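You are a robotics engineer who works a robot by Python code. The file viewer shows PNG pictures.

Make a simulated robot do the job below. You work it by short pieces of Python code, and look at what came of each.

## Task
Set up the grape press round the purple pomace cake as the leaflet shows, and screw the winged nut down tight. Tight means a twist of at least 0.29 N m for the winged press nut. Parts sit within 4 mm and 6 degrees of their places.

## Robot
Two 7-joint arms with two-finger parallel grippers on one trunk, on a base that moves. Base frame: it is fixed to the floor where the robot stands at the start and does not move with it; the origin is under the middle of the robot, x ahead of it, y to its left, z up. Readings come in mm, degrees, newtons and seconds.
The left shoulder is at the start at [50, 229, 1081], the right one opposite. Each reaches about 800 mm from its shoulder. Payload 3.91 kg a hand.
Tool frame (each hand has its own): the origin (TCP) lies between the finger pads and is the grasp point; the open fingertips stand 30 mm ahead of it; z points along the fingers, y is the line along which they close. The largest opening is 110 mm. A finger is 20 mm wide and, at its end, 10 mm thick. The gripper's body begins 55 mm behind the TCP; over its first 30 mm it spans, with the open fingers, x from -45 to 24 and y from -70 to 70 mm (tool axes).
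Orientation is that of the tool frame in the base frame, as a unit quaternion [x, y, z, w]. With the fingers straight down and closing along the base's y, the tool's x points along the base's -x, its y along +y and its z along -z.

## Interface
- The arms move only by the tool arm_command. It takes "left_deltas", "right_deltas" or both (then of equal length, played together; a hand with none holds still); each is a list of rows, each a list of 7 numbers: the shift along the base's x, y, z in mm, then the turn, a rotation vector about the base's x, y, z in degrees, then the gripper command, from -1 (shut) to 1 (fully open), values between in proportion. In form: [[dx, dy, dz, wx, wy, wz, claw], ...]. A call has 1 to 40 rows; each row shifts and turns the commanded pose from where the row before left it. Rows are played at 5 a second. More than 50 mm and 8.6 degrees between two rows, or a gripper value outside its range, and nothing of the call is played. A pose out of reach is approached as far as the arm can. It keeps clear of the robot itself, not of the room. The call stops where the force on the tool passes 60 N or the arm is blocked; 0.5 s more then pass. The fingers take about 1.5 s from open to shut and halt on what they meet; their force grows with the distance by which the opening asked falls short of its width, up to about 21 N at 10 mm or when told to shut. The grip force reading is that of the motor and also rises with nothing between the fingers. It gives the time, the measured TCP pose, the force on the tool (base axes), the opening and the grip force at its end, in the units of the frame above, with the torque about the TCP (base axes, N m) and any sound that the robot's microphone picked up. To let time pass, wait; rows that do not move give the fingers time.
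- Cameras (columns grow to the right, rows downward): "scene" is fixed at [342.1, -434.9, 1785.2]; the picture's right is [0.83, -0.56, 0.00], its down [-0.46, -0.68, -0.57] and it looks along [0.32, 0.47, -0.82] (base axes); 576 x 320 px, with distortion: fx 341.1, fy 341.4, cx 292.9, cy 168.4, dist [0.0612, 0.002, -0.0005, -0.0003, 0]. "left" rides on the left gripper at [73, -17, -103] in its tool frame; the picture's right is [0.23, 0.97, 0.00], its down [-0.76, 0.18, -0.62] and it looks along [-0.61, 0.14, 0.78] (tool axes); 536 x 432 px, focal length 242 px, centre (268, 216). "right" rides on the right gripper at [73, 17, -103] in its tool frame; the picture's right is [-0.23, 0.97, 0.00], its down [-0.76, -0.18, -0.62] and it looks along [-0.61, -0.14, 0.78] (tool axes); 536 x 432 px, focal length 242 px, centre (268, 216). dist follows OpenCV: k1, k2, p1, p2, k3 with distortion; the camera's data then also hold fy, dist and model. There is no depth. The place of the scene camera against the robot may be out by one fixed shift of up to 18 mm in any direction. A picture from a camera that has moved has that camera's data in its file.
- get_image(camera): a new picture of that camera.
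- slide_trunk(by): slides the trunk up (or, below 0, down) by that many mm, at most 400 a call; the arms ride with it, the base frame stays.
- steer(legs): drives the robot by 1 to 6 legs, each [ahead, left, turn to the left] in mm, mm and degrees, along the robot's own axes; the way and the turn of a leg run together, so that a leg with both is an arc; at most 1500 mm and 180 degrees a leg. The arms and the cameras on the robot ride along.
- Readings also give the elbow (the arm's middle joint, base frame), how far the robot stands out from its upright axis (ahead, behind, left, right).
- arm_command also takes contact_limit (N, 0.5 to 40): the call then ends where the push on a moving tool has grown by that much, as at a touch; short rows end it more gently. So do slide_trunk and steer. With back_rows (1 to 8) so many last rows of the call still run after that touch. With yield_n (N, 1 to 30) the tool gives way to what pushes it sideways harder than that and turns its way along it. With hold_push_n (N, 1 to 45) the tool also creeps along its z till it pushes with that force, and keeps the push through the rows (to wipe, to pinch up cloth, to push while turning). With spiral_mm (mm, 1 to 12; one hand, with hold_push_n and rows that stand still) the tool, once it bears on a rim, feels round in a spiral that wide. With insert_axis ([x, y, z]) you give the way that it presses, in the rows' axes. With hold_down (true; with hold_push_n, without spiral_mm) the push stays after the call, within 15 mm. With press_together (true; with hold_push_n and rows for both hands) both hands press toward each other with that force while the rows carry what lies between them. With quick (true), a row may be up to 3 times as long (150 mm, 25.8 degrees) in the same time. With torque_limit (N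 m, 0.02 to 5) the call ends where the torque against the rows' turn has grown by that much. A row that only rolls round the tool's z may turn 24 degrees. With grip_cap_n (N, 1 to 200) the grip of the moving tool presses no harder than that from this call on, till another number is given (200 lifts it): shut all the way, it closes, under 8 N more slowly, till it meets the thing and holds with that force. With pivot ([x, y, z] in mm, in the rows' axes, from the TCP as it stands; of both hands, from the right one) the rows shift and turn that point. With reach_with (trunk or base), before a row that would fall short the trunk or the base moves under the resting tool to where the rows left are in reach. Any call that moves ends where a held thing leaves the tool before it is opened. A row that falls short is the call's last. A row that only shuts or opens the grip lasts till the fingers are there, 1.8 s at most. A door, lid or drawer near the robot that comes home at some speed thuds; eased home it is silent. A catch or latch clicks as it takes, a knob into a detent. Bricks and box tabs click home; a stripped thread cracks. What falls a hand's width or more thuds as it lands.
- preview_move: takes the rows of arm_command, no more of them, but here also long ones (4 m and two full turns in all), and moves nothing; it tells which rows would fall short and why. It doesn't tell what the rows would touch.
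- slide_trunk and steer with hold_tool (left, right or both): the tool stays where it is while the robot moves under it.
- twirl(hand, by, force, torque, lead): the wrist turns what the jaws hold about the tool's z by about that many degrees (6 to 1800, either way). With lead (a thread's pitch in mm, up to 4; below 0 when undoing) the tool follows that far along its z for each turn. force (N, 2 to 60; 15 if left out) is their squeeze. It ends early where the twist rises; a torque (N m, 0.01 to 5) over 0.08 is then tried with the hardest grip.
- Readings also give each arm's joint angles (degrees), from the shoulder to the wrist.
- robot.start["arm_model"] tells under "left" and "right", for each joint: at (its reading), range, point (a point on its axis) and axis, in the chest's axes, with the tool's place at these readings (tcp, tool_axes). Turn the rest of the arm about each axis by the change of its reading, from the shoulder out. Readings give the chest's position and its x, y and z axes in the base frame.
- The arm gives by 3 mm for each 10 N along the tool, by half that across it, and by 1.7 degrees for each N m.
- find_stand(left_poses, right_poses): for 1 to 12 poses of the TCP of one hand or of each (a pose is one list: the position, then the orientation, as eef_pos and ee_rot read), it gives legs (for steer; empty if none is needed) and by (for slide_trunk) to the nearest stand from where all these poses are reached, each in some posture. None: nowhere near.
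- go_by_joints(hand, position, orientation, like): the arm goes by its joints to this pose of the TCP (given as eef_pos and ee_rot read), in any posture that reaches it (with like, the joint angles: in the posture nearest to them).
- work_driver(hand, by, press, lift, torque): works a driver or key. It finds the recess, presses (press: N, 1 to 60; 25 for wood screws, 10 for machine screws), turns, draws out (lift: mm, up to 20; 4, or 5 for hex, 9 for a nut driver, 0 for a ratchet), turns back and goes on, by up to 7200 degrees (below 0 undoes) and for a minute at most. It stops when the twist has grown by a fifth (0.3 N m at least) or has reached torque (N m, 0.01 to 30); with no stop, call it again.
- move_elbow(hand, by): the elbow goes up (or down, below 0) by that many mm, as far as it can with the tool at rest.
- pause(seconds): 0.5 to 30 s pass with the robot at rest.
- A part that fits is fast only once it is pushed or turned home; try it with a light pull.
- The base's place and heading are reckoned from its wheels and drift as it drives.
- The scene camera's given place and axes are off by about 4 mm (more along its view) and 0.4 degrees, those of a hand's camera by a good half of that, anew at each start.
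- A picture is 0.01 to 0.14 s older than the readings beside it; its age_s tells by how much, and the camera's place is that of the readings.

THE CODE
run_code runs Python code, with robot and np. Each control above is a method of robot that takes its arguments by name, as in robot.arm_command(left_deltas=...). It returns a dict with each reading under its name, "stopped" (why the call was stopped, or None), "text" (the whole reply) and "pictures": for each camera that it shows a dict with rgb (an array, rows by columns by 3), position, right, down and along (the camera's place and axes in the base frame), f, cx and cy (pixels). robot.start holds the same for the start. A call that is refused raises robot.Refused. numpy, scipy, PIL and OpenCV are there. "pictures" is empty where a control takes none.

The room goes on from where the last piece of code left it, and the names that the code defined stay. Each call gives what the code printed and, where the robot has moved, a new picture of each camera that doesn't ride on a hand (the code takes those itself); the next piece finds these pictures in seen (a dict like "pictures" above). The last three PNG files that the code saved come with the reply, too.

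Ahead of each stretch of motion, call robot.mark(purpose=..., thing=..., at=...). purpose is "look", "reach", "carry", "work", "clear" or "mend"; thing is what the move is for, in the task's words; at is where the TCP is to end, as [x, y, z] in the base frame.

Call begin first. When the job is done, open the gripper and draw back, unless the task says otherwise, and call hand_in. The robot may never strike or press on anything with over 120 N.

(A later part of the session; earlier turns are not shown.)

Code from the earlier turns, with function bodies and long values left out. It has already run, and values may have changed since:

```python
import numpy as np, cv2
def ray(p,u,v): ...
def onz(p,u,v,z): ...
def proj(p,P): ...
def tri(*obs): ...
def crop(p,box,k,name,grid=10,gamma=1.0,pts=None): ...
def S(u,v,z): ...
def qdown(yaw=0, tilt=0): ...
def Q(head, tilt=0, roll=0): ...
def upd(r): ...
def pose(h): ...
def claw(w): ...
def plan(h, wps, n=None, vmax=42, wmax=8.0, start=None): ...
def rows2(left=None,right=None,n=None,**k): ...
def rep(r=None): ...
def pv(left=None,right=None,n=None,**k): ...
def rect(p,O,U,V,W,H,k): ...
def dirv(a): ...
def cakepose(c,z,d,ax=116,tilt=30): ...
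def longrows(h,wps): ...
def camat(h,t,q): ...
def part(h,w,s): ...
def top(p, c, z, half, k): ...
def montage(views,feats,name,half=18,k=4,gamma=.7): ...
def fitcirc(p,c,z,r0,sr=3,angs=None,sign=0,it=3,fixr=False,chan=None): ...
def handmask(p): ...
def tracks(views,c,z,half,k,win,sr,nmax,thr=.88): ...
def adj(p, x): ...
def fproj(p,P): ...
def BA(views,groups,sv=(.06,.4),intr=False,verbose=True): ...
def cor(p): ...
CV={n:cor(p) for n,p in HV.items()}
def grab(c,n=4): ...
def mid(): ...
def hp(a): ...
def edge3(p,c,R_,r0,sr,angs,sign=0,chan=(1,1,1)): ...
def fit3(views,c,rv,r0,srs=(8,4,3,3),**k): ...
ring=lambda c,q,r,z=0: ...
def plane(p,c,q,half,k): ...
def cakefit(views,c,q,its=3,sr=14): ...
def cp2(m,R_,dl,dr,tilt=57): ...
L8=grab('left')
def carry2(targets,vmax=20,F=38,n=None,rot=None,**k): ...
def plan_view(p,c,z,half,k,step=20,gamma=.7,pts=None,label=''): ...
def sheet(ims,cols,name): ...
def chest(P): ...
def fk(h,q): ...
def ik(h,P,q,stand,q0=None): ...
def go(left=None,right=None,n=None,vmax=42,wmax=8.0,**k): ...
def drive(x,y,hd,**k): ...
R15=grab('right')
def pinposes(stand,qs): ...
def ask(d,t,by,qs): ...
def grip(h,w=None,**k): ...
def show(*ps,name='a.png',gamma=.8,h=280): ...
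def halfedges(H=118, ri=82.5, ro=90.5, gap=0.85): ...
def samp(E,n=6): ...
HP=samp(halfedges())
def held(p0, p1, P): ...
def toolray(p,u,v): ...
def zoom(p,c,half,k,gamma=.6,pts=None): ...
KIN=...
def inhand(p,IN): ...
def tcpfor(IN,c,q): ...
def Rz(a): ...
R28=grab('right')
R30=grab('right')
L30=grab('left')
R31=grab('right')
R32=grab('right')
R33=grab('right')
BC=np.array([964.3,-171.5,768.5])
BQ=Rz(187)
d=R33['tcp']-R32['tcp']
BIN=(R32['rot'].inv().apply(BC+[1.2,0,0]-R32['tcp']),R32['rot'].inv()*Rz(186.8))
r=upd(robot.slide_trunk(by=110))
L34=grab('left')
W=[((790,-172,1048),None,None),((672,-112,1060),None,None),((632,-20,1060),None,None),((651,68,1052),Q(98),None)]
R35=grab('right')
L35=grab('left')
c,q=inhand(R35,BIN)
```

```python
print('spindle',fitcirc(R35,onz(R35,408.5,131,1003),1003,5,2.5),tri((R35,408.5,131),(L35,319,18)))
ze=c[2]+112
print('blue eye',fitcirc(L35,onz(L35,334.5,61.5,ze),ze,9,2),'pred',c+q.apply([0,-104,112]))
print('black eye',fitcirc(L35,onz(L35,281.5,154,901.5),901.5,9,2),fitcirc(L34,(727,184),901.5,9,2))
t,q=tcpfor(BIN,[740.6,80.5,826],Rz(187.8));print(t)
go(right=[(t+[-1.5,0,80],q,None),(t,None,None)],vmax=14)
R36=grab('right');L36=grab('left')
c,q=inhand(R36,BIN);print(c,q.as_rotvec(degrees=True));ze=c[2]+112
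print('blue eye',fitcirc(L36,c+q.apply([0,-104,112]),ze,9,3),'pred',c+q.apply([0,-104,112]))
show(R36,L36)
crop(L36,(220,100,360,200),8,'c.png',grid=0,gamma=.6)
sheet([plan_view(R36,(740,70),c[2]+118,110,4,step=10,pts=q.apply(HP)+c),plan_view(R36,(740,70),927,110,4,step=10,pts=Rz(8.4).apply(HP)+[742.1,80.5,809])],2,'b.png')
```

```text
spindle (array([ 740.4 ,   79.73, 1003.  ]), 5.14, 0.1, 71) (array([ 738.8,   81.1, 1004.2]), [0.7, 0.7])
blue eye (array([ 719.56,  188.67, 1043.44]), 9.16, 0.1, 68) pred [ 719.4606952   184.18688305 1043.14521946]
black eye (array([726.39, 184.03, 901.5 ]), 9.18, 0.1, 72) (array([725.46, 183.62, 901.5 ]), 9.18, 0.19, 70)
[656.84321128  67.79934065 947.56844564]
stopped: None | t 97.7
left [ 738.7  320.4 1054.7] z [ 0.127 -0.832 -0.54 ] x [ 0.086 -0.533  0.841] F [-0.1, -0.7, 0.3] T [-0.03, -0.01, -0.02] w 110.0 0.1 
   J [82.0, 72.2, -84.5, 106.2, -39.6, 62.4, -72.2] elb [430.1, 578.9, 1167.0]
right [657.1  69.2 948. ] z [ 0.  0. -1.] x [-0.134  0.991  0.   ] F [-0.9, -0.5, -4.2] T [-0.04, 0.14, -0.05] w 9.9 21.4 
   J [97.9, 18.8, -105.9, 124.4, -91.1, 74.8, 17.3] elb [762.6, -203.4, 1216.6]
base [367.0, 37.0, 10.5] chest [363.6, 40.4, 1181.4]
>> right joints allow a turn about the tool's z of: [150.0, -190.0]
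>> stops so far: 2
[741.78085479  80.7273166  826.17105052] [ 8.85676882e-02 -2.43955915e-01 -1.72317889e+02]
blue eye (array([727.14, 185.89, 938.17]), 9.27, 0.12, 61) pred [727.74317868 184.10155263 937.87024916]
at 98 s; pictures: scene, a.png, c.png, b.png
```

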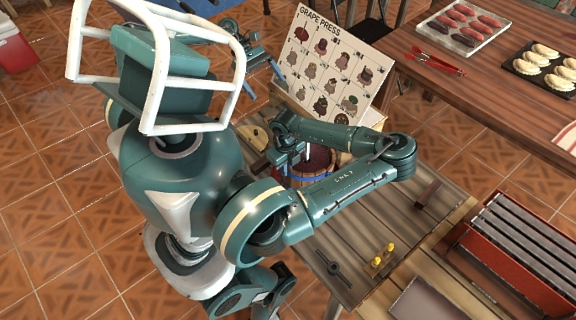

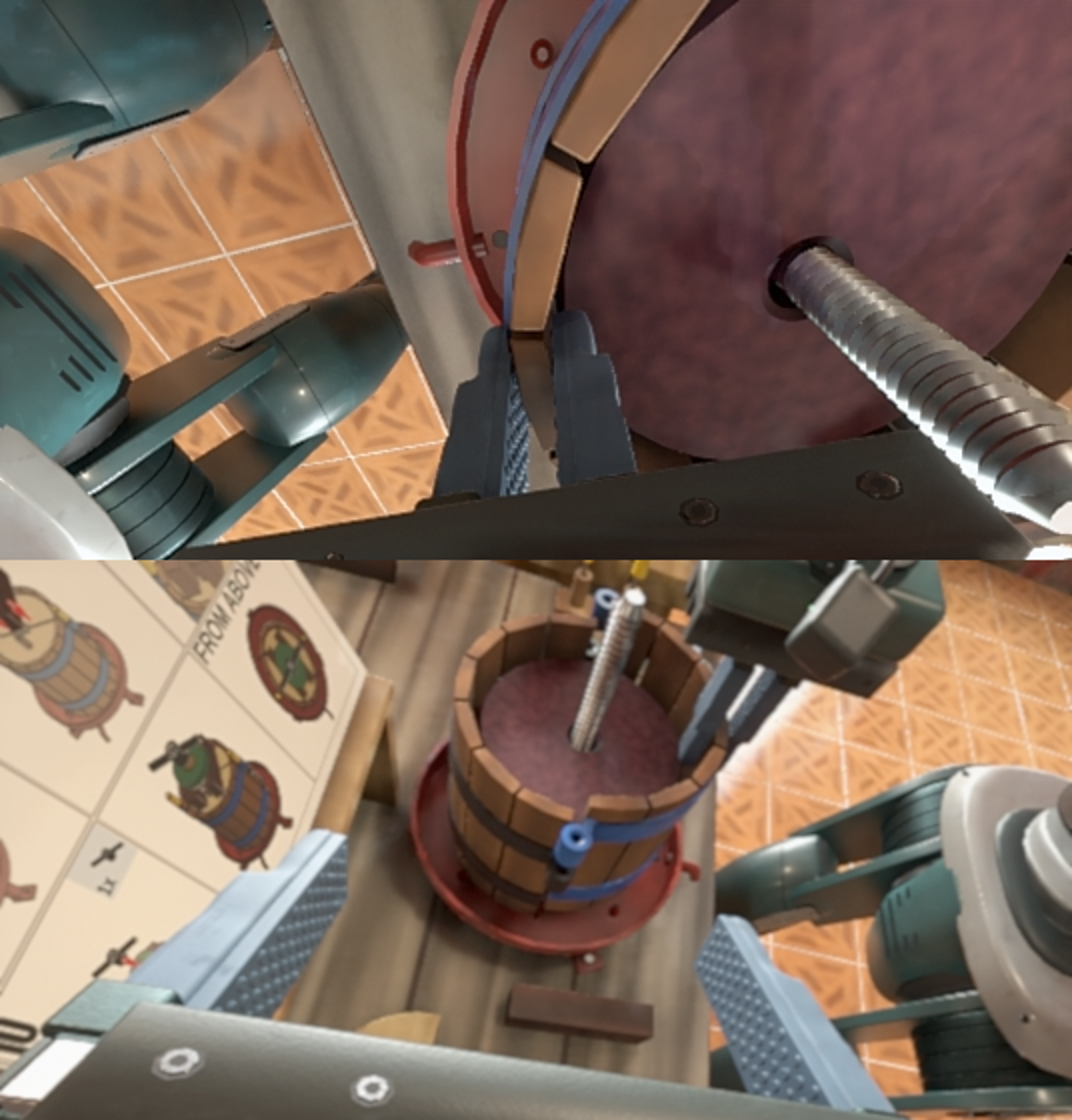

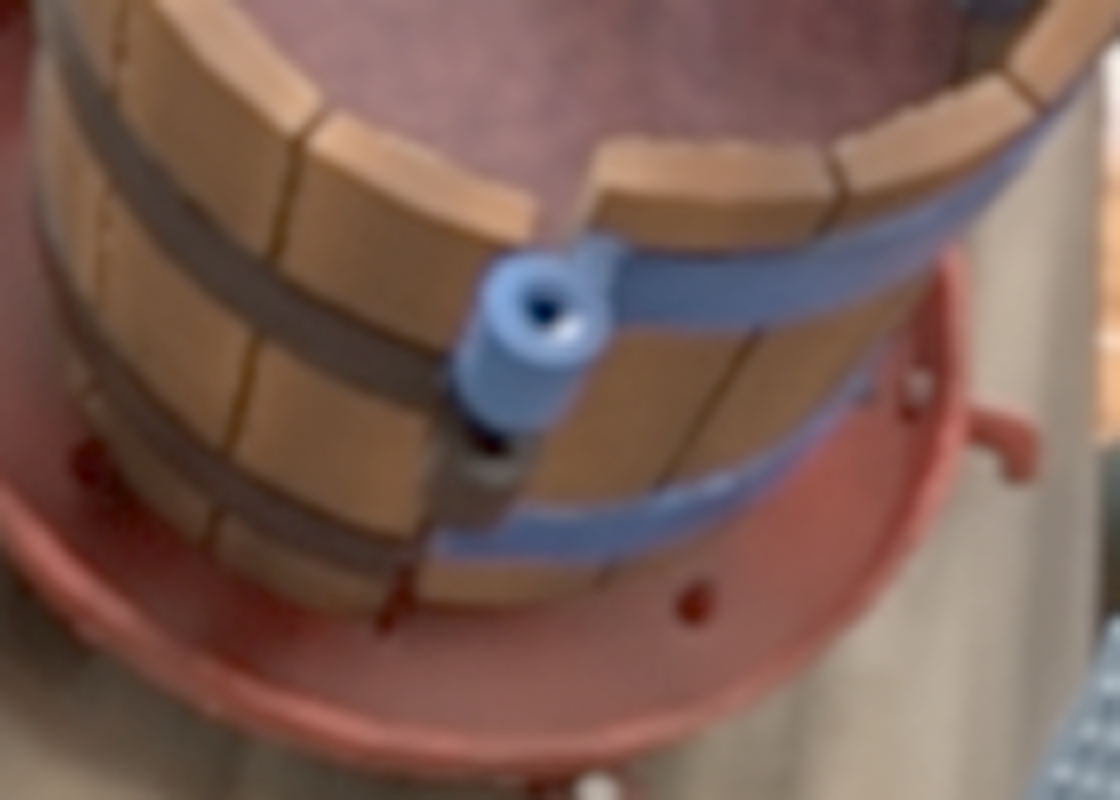

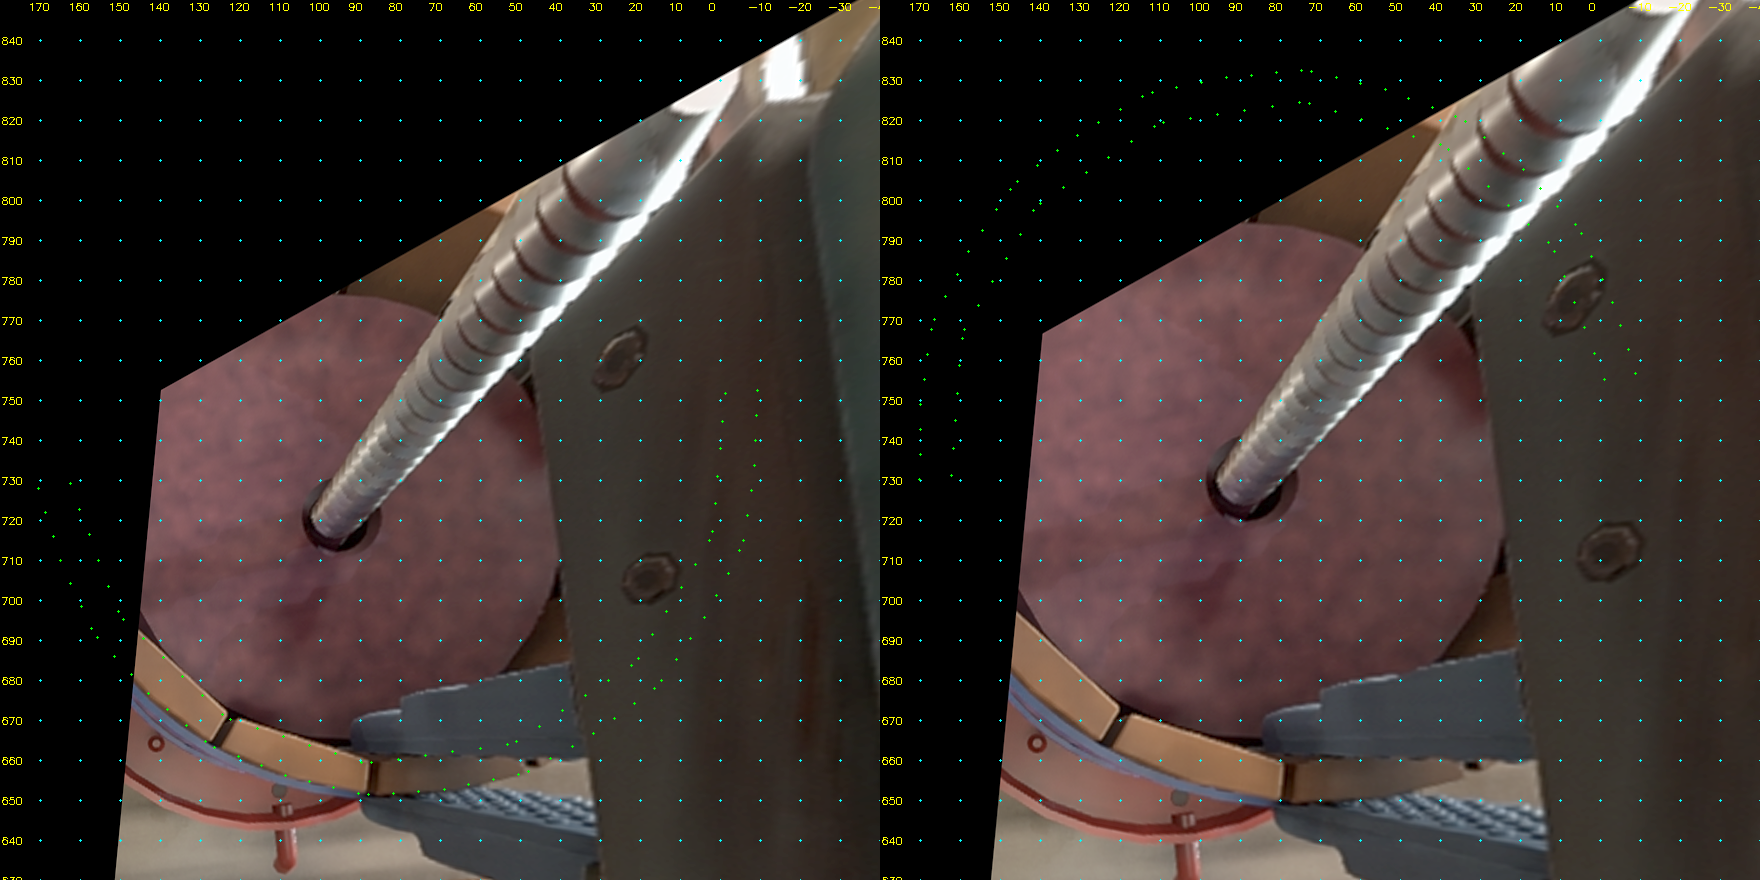

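```python
r=upd(robot.arm_command(right_deltas=[[-.15,-.2,-2.5,0,0,0,-1]]*3+[[0,0,-1.5,0,0,0,-1]]*2,contact_limit=4));rep(r)
R37=grab('right');L37=grab('left')
c,q=inhand(R37,BIN);print(c,q.as_rotvec(degrees=True));ze=c[2]+112
print('blue eye',fitcirc(L37,c+q.apply([0,-104,112]),ze,9,3))
crop(L37,(220,0,380,200),6,'c.png',grid=0,gamma=.6)
```

```text
stopped: stopped in row 5 (right hand): the force on the tool changed by as much as was asked; the commanded pose now lies on the row's line, as far along as the tool got | t 99.5
left [ 738.7  320.5 1054.7] z [ 0.128 -0.831 -0.542] x [ 0.084 -0.535  0.841] F [1.3, -0.2, 0.3] T [0.05, 0.0, 0.01] w 110.0 0.0 
   J [82.0, 72.2, -84.5, 106.2, -39.6, 62.4, -72.2] elb [430.1, 578.9, 1167.0]
right [657.3  67.9 937.5] z [ 0.  0. -1.] x [-0.134  0.991  0.   ] F [-0.7, -0.2, -3.3] T [-0.01, 0.08, -0.01] w 9.9 20.6 
   J [97.5, 18.5, -107.5, 124.2, -92.4, 73.5, 17.6] elb [761.8, -200.0, 1212.9]
base [367.0, 37.0, 10.5] chest [363.6, 40.4, 1181.1]
>> right joints allow a turn about the tool's z of: [150.0, -190.0]
>> stops so far: 2
>> stopped in row 5 (right hand): the force on the tool changed by as much as was asked; the commanded pose now lies on the row's line, as far along as the tool got
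[741.36505216  79.97619277 816.06771474] [ 4.55832625e-02 -2.21972629e-01 -1.72318372e+02]
blue eye (array([726.93, 184.86, 928.07]), 9.4, 0.12, 62)
at 100 s; pictures: scene, c.png
```

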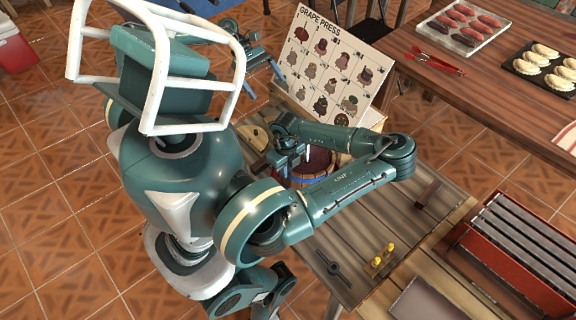

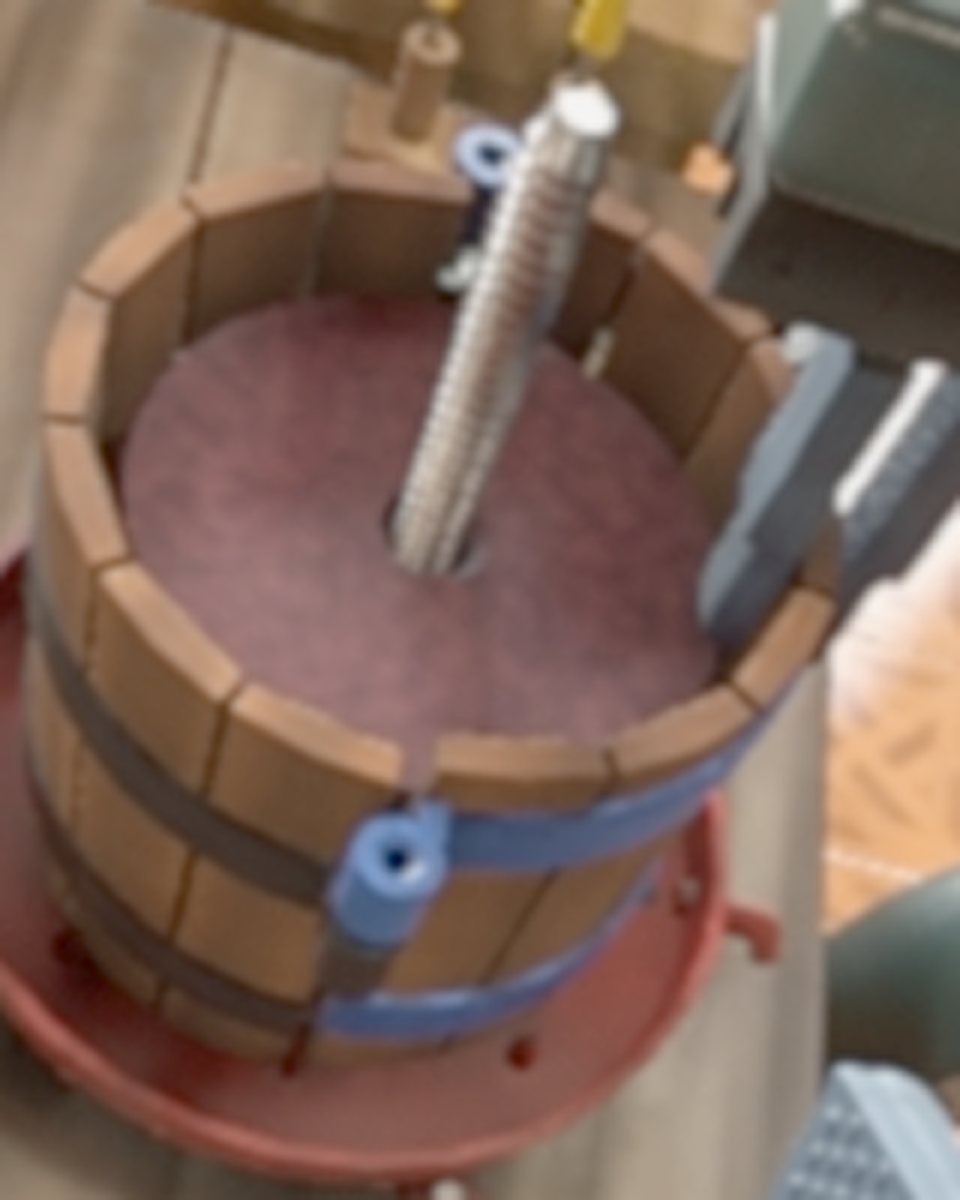

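```python
robot.mark(purpose='clear',thing='basket half with blue hoops',at=[657,68,985])
grip('right',30)
R38=grab('right');L38=grab('left')
print('blue eye L',fitcirc(L38,(727,184),920.5,9,3),'R',fitcirc(L38,(756,-23),920.5,9,3,angs=np.arange(-130,60,4),fixr=True),'R before',fitcirc(L37,(756,-23),928,9,3,angs=np.arange(-130,60,4),fixr=True))
crop(L38,(220,0,380,200),6,'c.png',grid=0,gamma=.6)
sheet([plan_view(L38,(741,80),927,115,4,step=10,pts=np.vstack([Rz(8.4).apply(HP)+[741.5,80.5,809],Rz(187.7).apply(HP)+[741.4,80,809]]))],1,'b.png')
print('pin near',tri((R33,143.5,260),(CV['L3'],327.5,27.5),(CV['R3'],252.5,214.5)),'far',tri((R33,196.5,252),(R15,265.5,205),(CV['R3'],294,221),(R30,279.5,233.5)))
sheet([zoom(R33,(150,245),35,8),zoom(R33,(200,235),35,8),zoom(L8,(265,90),35,8),zoom(R15,(265,188),35,8)],2,'a.png')
```

```text
stopped: None | t 100.5
left [ 738.5  320.5 1054.7] z [ 0.128 -0.831 -0.542] x [ 0.084 -0.535  0.841] F [0.6, 0.1, 0.3] T [-0.02, -0.02, 0.01] w 110.0 0.0 
   J [82.0, 72.2, -84.5, 106.2, -39.6, 62.4, -72.2] elb [430.1, 578.9, 1167.0]
right [657.4  67.9 937.5] z [ 0.  0. -1.] x [-0.134  0.991  0.   ] F [0.5, 0.5, 0.9] T [0.01, -0.01, -0.02] w 29.7 0.4 
   J [97.5, 18.5, -107.5, 124.1, -92.4, 73.5, 17.5] elb [761.8, -200.0, 1212.9]
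base [367.0, 37.0, 10.5] chest [363.4, 40.4, 1181.1]
>> right joints allow a turn about the tool's z of: [150.0, -190.0]
>> stops so far: 2
blue eye L (array([728.45, 183.69, 920.5 ]), 9.26, 0.11, 68) R (array([752.31, -21.06, 920.5 ]), 9.0, 0.18, 43) R before (array([755.1 , -21.01, 928.  ]), 9.0, 0.22, 44)
pin near (array([ 735.9, -287.2,  838.1]), [1.1, 1.9, 1.1]) far (array([ 796.8, -278.4,  839.7]), [0.8, 0.7, 0.4, 0.9])
at 101 s; pictures: scene, c.png, b.png, a.png
```

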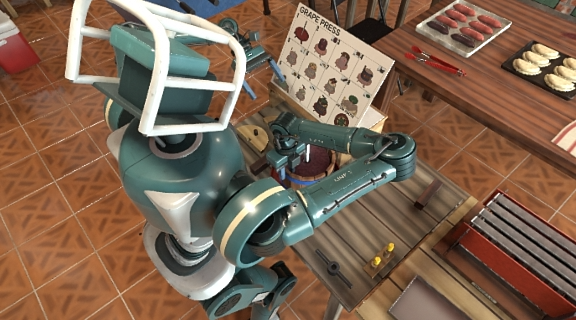

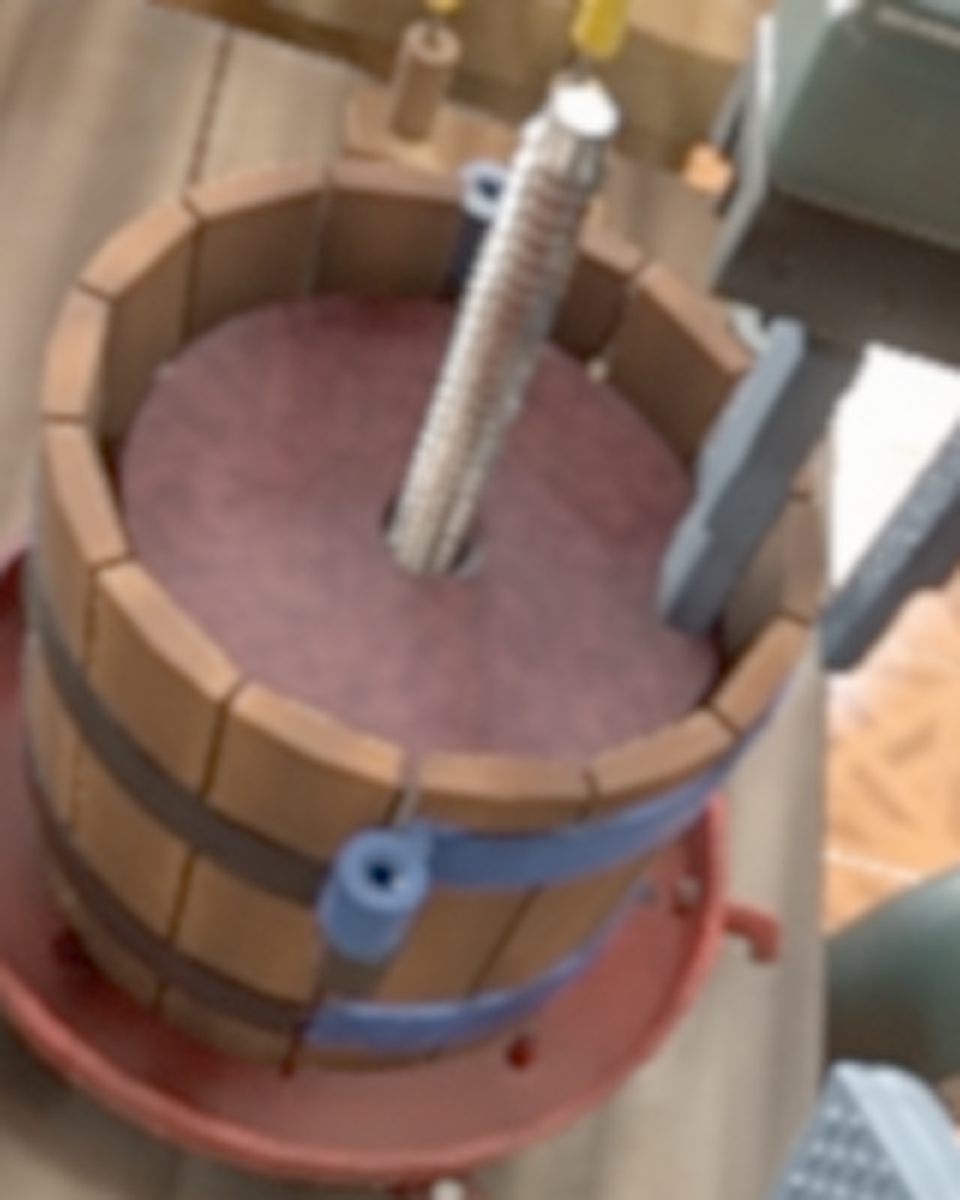

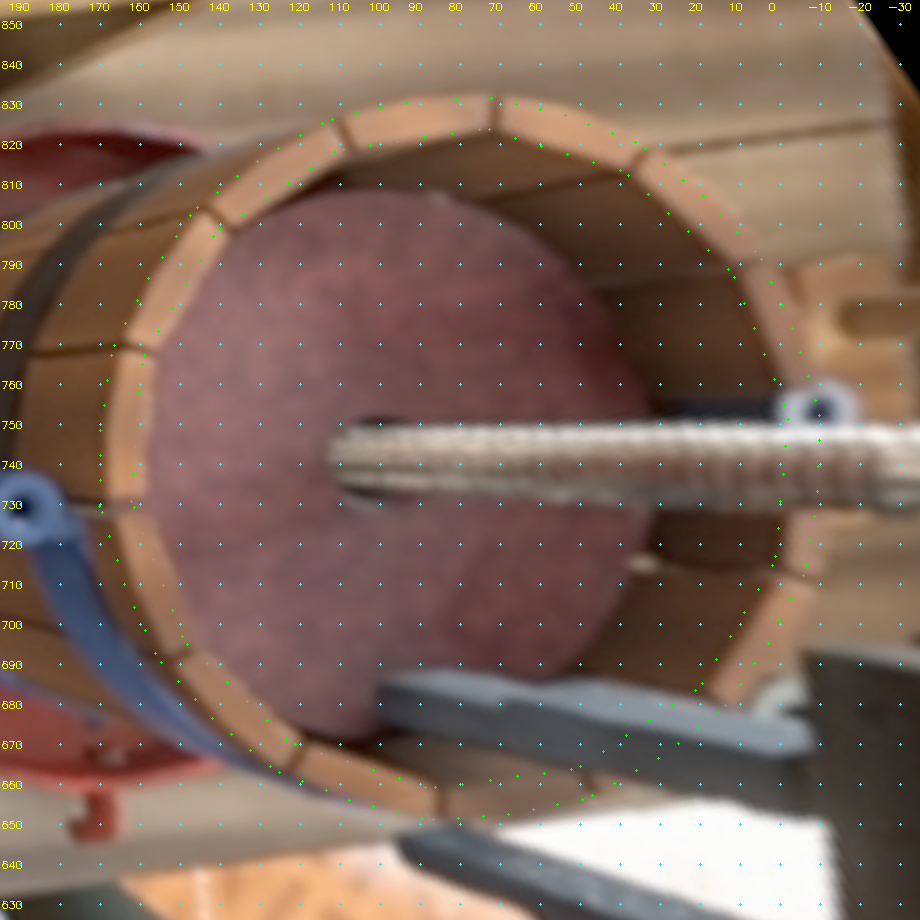

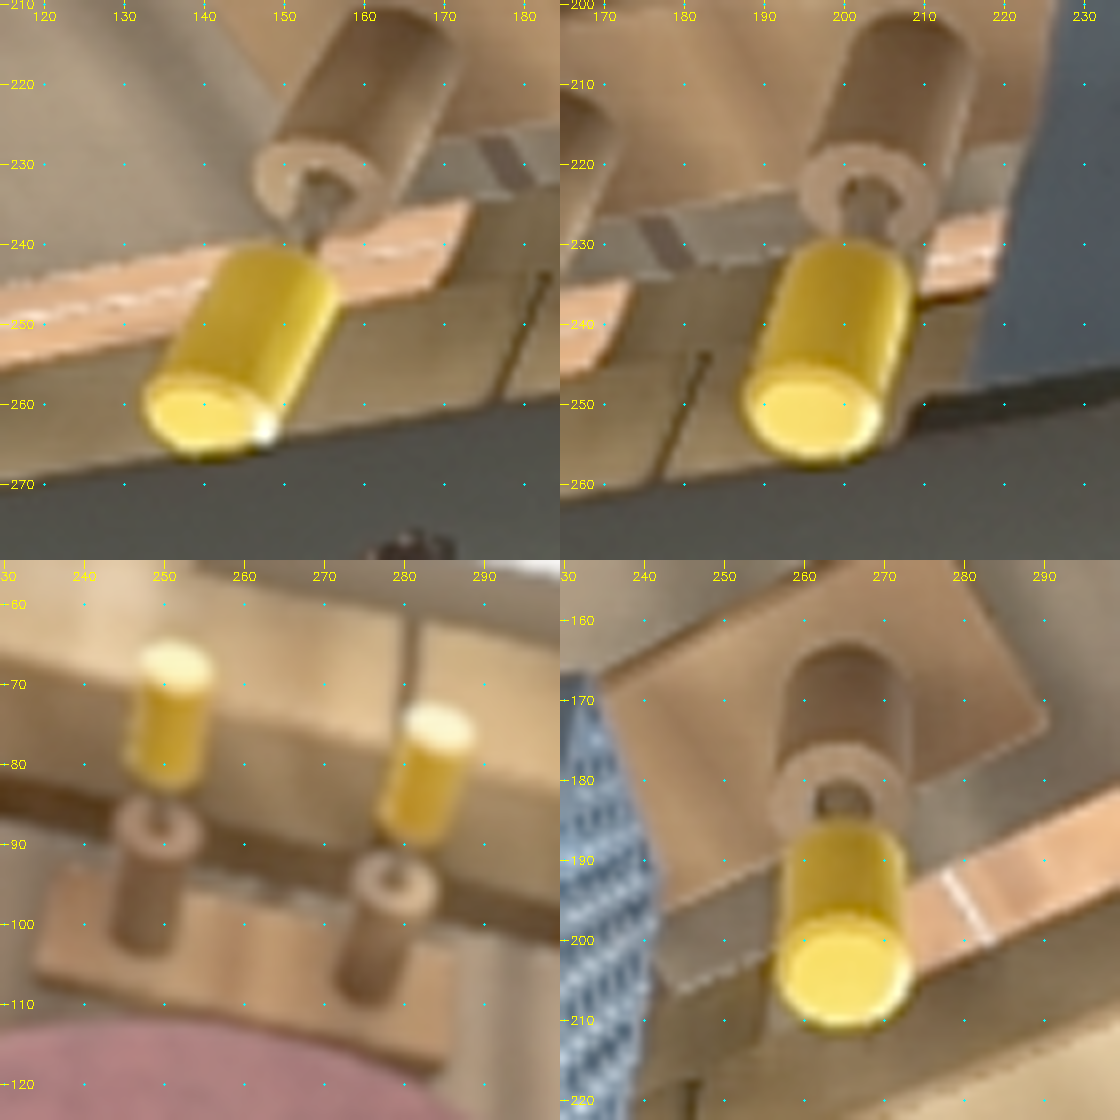

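```python
robot.mark(purpose='work',thing='basket half with blue hoops',at=[658,66,938])
grip('right')
def eyesL():
    p=grab('left');print('blue eye L',fitcirc(p,(727,184),920.5,9,3),'R',fitcirc(p,(755,-22),920.5,9,3,angs=np.arange(-130,60,4),fixr=True));return p
L39=eyesL()
r=upd(robot.arm_command(right_deltas=[[.2,-.7,.2,0,0,.25,-1]]*3));rep(r)
L39=eyesL()
crop(L39,(220,0,380,200),6,'c.png',grid=0,gamma=.6)
```

```text
stopped: None | t 101.3
left [ 738.5  320.4 1054.8] z [ 0.128 -0.831 -0.542] x [ 0.084 -0.535  0.841] F [-0.7, -0.3, -0.7] T [0.01, -0.01, 0.01] w 110.0 0.0 
   J [82.0, 72.2, -84.5, 106.2, -39.6, 62.4, -72.2] elb [430.1, 578.9, 1167.0]
right [657.2  67.8 937.5] z [ 0.  0. -1.] x [-0.134  0.991  0.   ] F [-0.8, -0.6, 0.0] T [0.0, -0.04, -0.04] w 9.5 21.2 
   J [97.5, 18.5, -107.5, 124.2, -92.5, 73.5, 17.6] elb [761.8, -200.0, 1212.9]
base [367.0, 37.0, 10.5] chest [363.4, 40.3, 1181.1]
>> right joints allow a turn about the tool's z of: [150.0, -190.0]
>> stops so far: 2
blue eye L (array([727.52, 184.37, 920.5 ]), 9.21, 0.11, 70) R (array([754.27, -19.93, 920.5 ]), 9.0, 0.17, 35)
stopped: None | t 102.3
left [ 738.3  320.6 1054.9] z [ 0.128 -0.831 -0.542] x [ 0.084 -0.535  0.841] F [-0.5, 0.5, -0.2] T [0.02, 0.02, 0.01] w 110.0 0.1 
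   J [82.0, 72.2, -84.5, 106.2, -39.6, 62.4, -72.2] elb [430.1, 578.9, 1167.0]
right [657.1  67.  938. ] z [-0.004 -0.002 -1.   ] x [-0.145  0.989 -0.001] F [-1.8, 1.5, -0.6] T [0.1, 0.1, -0.15] w 9.5 21.3 
   J [97.5, 18.8, -107.5, 124.4, -92.4, 73.5, 16.8] elb [762.8, -201.7, 1215.9]
base [367.0, 37.0, 10.5] chest [363.5, 41.2, 1180.8]
>> right joints allow a turn about the tool's z of: [150.0, -180.0]
>> stops so far: 2
blue eye L (array([726.28, 182.91, 920.5 ]), 9.34, 0.12, 70) R (array([755.31, -21.31, 920.5 ]), 9.0, 0.1, 38)
at 102 s; pictures: scene, c.png
```

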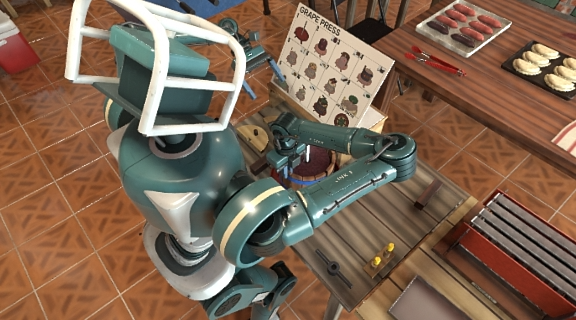

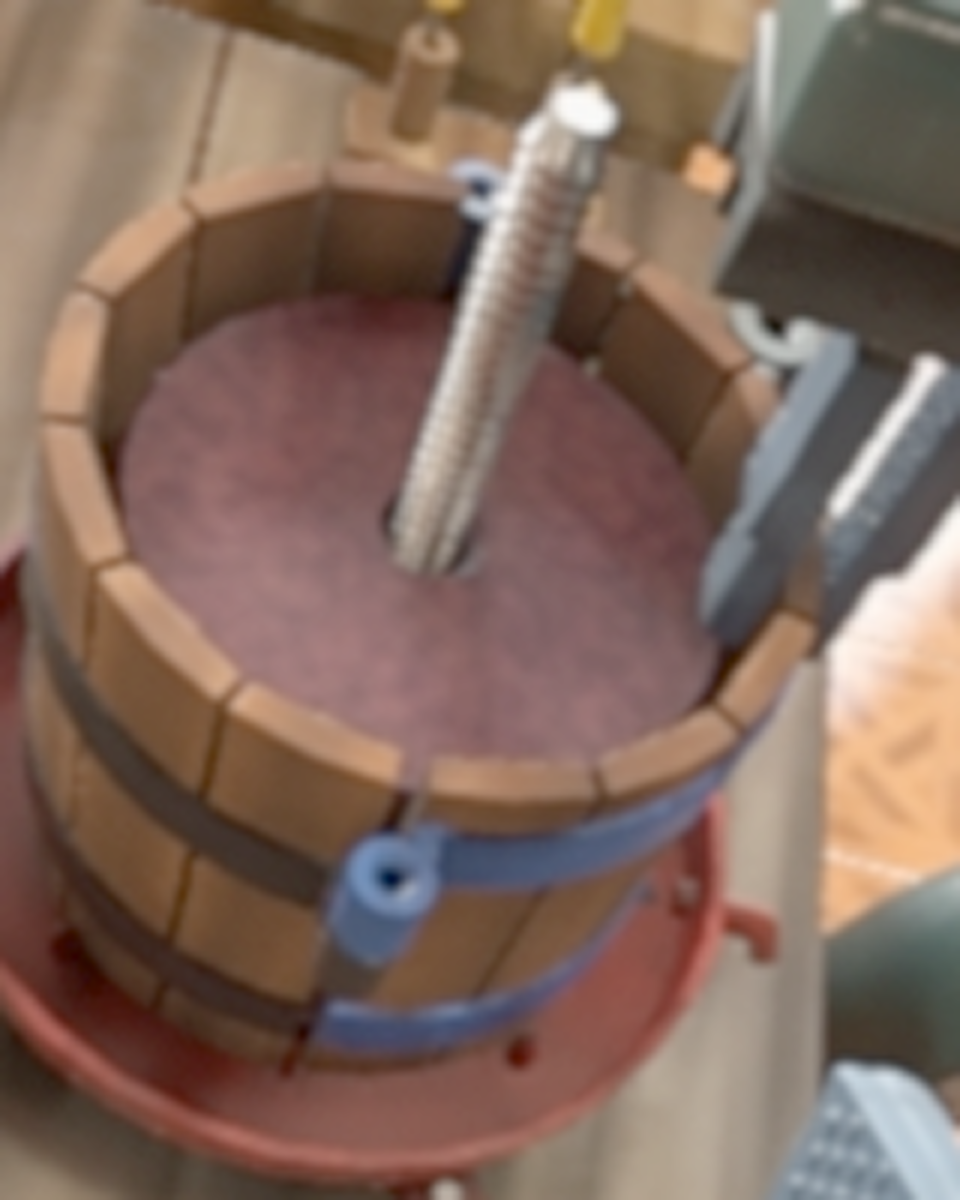

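```python
robot.mark(purpose='clear',thing='basket half with blue hoops',at=[657,67,975])
grip('right',30)
robot.mark(purpose='reach',thing='first yellow pin',at=[736,-287,850])
go(right=[((657,67,968),None,None),((680,5,990),None,None),((750,-97,975),Q(97),claw(34))],vmax=30)
R40=grab('right');L40=eyesL()
print('eye R',fitcirc(R40,(756,-23),920.5,9,2.5),fitcirc(R40,(756,-23),920.5,5.5,1.2))
go(right=[((738,-270,915),None,None),((736,-287,885),None,None)],vmax=32)
R41=grab('right')
print('pin',fitcirc(R41,(736,-287),839,7,2.5),fitcirc(R41,(797,-278),839,7,2.5))
sheet([plan_view(R40,(756,-23),920.5,25,14,step=5),plan_view(R41,(736,-287),839,25,14,step=5)],2,'b.png')
show(R40,R41)
```

```text
stopped: None | t 103.2
left [ 738.5  320.5 1054.8] z [ 0.128 -0.831 -0.542] x [ 0.084 -0.535  0.841] F [-0.3, -0.7, 1.2] T [-0.01, -0.01, 0.01] w 110.0 0.1 
   J [82.0, 72.2, -84.5, 106.2, -39.6, 62.4, -72.2] elb [430.1, 578.9, 1167.0]
right [657.5  66.  939.3] z [-0.004 -0.002 -1.   ] x [-0.145  0.989 -0.001] F [0.6, -0.4, 0.1] T [0.01, -0.01, -0.03] w 29.5 0.0 
   J [97.5, 18.9, -107.5, 124.4, -92.3, 73.5, 16.7] elb [762.9, -202.2, 1212.8]
base [367.0, 37.0, 10.5] chest [363.8, 41.1, 1180.8]
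>> right joints allow a turn about the tool's z of: [150.0, -180.0]
>> stops so far: 2
stopped: None | t 105.6
left [ 738.5  320.5 1054.8] z [ 0.128 -0.831 -0.542] x [ 0.084 -0.535  0.841] F [0.8, 0.6, 0.6] T [0.0, 0.0, 0.0] w 110.0 0.0 
   J [82.0, 72.2, -84.5, 106.2, -39.6, 62.5, -72.2] elb [433.0, 579.2, 1164.2]
right [749.6 -99.4 973.9] z [ 0.001  0.002 -1.   ] x [-0.128  0.992  0.001] F [0.1, -0.2, 0.2] T [-0.02, 0.01, -0.02] w 32.7 0.1 
   J [103.2, 56.5, -108.3, 127.6, -88.7, 79.7, -17.2] elb [681.0, -386.9, 1217.9]
base [367.0, 37.0, 10.5] chest [363.8, 41.1, 1180.5]
>> right joints allow a turn about the tool's z of: [190.0, -150.0]
>> stops so far: 2
blue eye L (array([725.85, 182.87, 920.5 ]), 9.4, 0.11, 67) R (array([754.81, -21.44, 920.5 ]), 9.0, 0.19, 33)
eye R (array([754.85, -24.15, 920.5 ]), 8.94, 0.01, 54) (array([755.83, -24.13, 920.5 ]), 4.35, 0.22, 67)
stopped: None | t 107.9
left [ 738.5  320.5 1054.8] z [ 0.128 -0.831 -0.542] x [ 0.084 -0.535  0.841] F [1.1, -1.0, 0.1] T [-0.01, 0.01, -0.02] w 110.0 0.1 
   J [82.1, 72.2, -84.5, 106.2, -39.6, 62.5, -72.1] elb [433.0, 579.2, 1164.2]
right [ 736.9 -287.8  884.3] z [ 0.003  0.    -1.   ] x [-0.128  0.992 -0.   ] F [-0.5, -0.4, 0.2] T [-0.02, 0.04, 0.03] w 32.7 0.1 
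   J [95.8, 90.7, -117.9, 124.1, -102.9, 71.7, -51.6] elb [523.3, -477.2, 1174.9]
base [367.0, 37.0, 10.5] chest [363.8, 41.4, 1180.3]
>> right joints allow a turn about the tool's z of: [220.0, -120.0]
>> stops so far: 2
pin (array([ 735.01, -287.01,  839.  ]), 7.05, 0.4, 71) (array([ 797.72, -277.53,  839.  ]), 7.07, 0.21, 71)
at 108 s; pictures: scene, b.png, a.png
```

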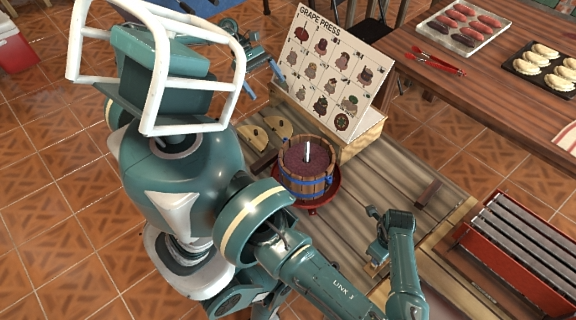

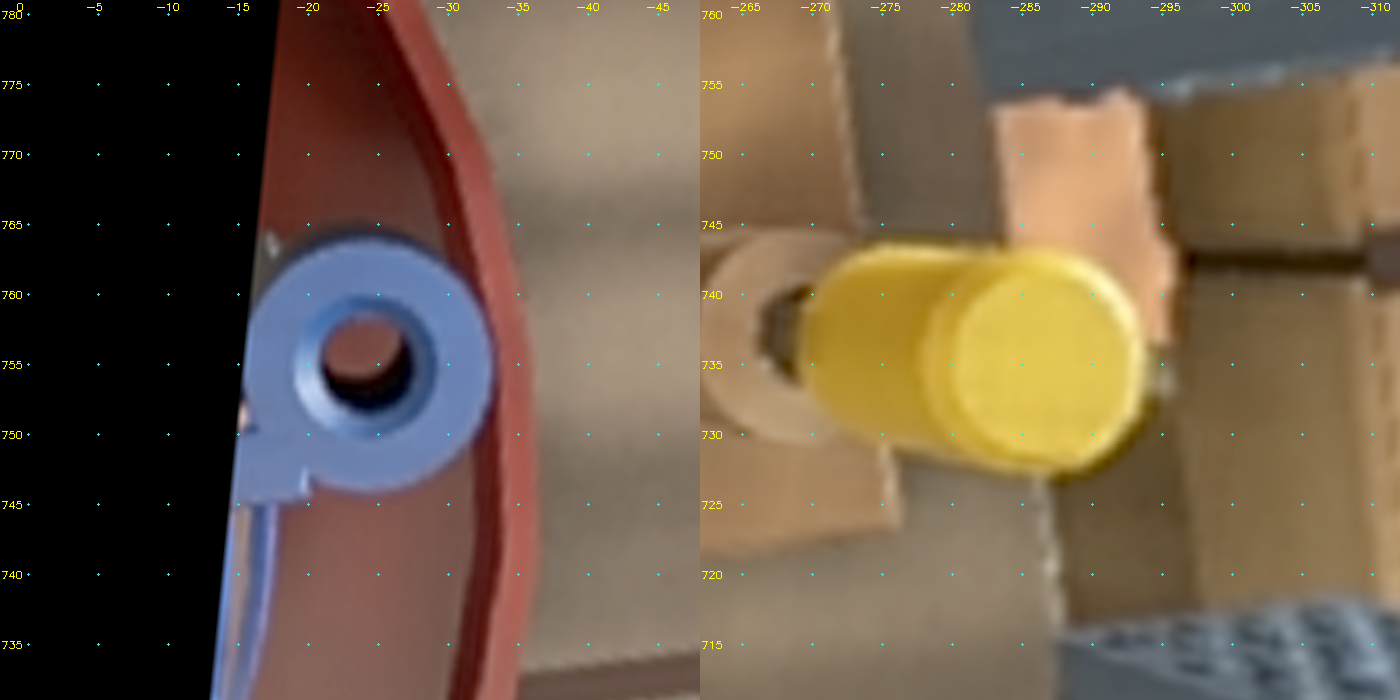

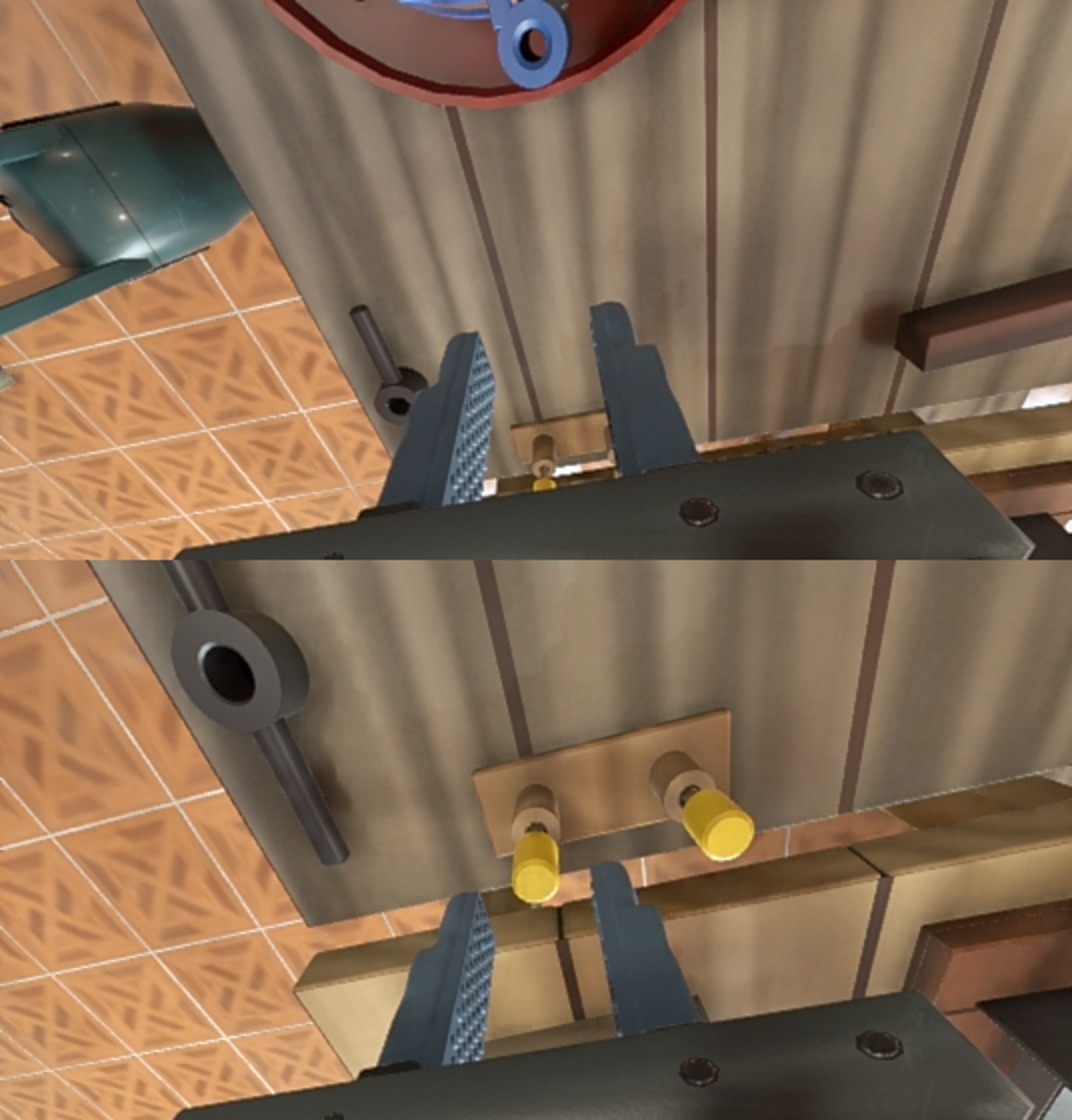

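```python
go(right=[((735.4,-287,848.5),None,None)],vmax=15)
grip('right')
R42=grab('right')
robot.mark(purpose='carry',thing='first yellow pin',at=[755.5,-24,957])
p=pose('right')[0]
go(right=[(p+[0,0,50],None,None),((745,-200,985),None,None),((755.3,-24,1016),None,None)],vmax=28)
R43=grab('right');L43=grab('left');print(R42['tcp'],R43['tcp'])
show(R43,L43)
t=R43['tcp'];q=R43['rot']
ax=[t+q.apply([0,0,z]) for z in range(10,100,5)]
sheet([zoom(R43,fproj(R43,np.array([t-[0,0,60]]))[0],45,8,pts=ax),zoom(L43,(310,30),45,8,pts=ax)],2,'b.png')
print('eye R',fitcirc(R43,(755,-24),920.5,9,2.5,angs=np.arange(-40,220,5)))
```

```text
stopped: None | t 109.2
left [ 738.5  320.4 1054.8] z [ 0.128 -0.831 -0.542] x [ 0.084 -0.535  0.841] F [-0.3, -0.2, 0.2] T [0.01, 0.01, -0.01] w 110.0 0.0 
   J [82.1, 72.2, -84.5, 106.2, -39.6, 62.5, -72.1] elb [433.0, 579.2, 1164.2]
right [ 734.1 -286.4  849.2] z [ 0.  0. -1.] x [-0.128  0.992  0.   ] F [-0.4, -0.5, -0.6] T [0.0, 0.02, -0.03] w 32.7 0.0 
   J [91.1, 87.8, -120.6, 121.8, -106.6, 65.1, -49.5] elb [537.1, -474.1, 1170.4]
base [367.0, 37.0, 10.5] chest [363.8, 41.4, 1180.3]
>> right joints allow a turn about the tool's z of: [220.0, -120.0]
>> stops so far: 2
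stopped: None | t 110.0
left [ 738.6  320.5 1054.8] z [ 0.125 -0.833 -0.539] x [ 0.084 -0.533  0.842] F [-0.9, 0.3, 0.1] T [0.03, -0.01, -0.03] w 110.0 0.1 
   J [82.1, 72.2, -84.5, 106.2, -39.6, 62.5, -72.1] elb [433.0, 579.2, 1164.2]
right [ 734.3 -285.9  849.7] z [ 0.004  0.002 -1.   ] x [-0.123  0.992  0.001] F [1.8, 0.0, -0.3] T [-0.01, -0.1, 0.0] w 14.5 21.1 
   J [91.1, 87.8, -120.6, 121.7, -106.6, 65.0, -49.2] elb [537.1, -474.1, 1170.4]
base [367.0, 37.0, 10.5] chest [363.9, 41.4, 1180.3]
>> right joints allow a turn about the tool's z of: [220.0, -120.0]
>> stops so far: 2
stopped: None | t 113.5
left [ 738.6  320.4 1054.9] z [ 0.131 -0.831 -0.54 ] x [ 0.087 -0.533  0.842] F [0.1, 0.9, 0.5] T [0.02, 0.02, -0.01] w 110.0 0.1 
   J [82.0, 72.2, -84.5, 106.2, -39.6, 62.4, -72.2] elb [428.9, 579.3, 1166.2]
right [ 754.3  -22.5 1013.6] z [ 0.  0. -1.] x [-0.123  0.992  0.   ] F [-0.2, 0.9, -0.3] T [0.0, -0.02, -0.01] w 14.5 21.2 
   J [106.7, 41.3, -104.1, 120.6, -80.7, 81.1, -9.7] elb [719.5, -320.5, 1244.9]
base [367.0, 37.0, 10.5] chest [363.4, 41.6, 1180.3]
>> right joints allow a turn about the tool's z of: [180.0, -160.0]
>> stops so far: 2
[ 735.08500998 -286.07287996  849.85679461] [ 754.83530492  -22.5956292  1013.74787502]
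eye R (array([754.28, -21.62, 920.5 ]), 8.9, 0.09, 47)
at 113 s; pictures: scene, a.png, b.png
```

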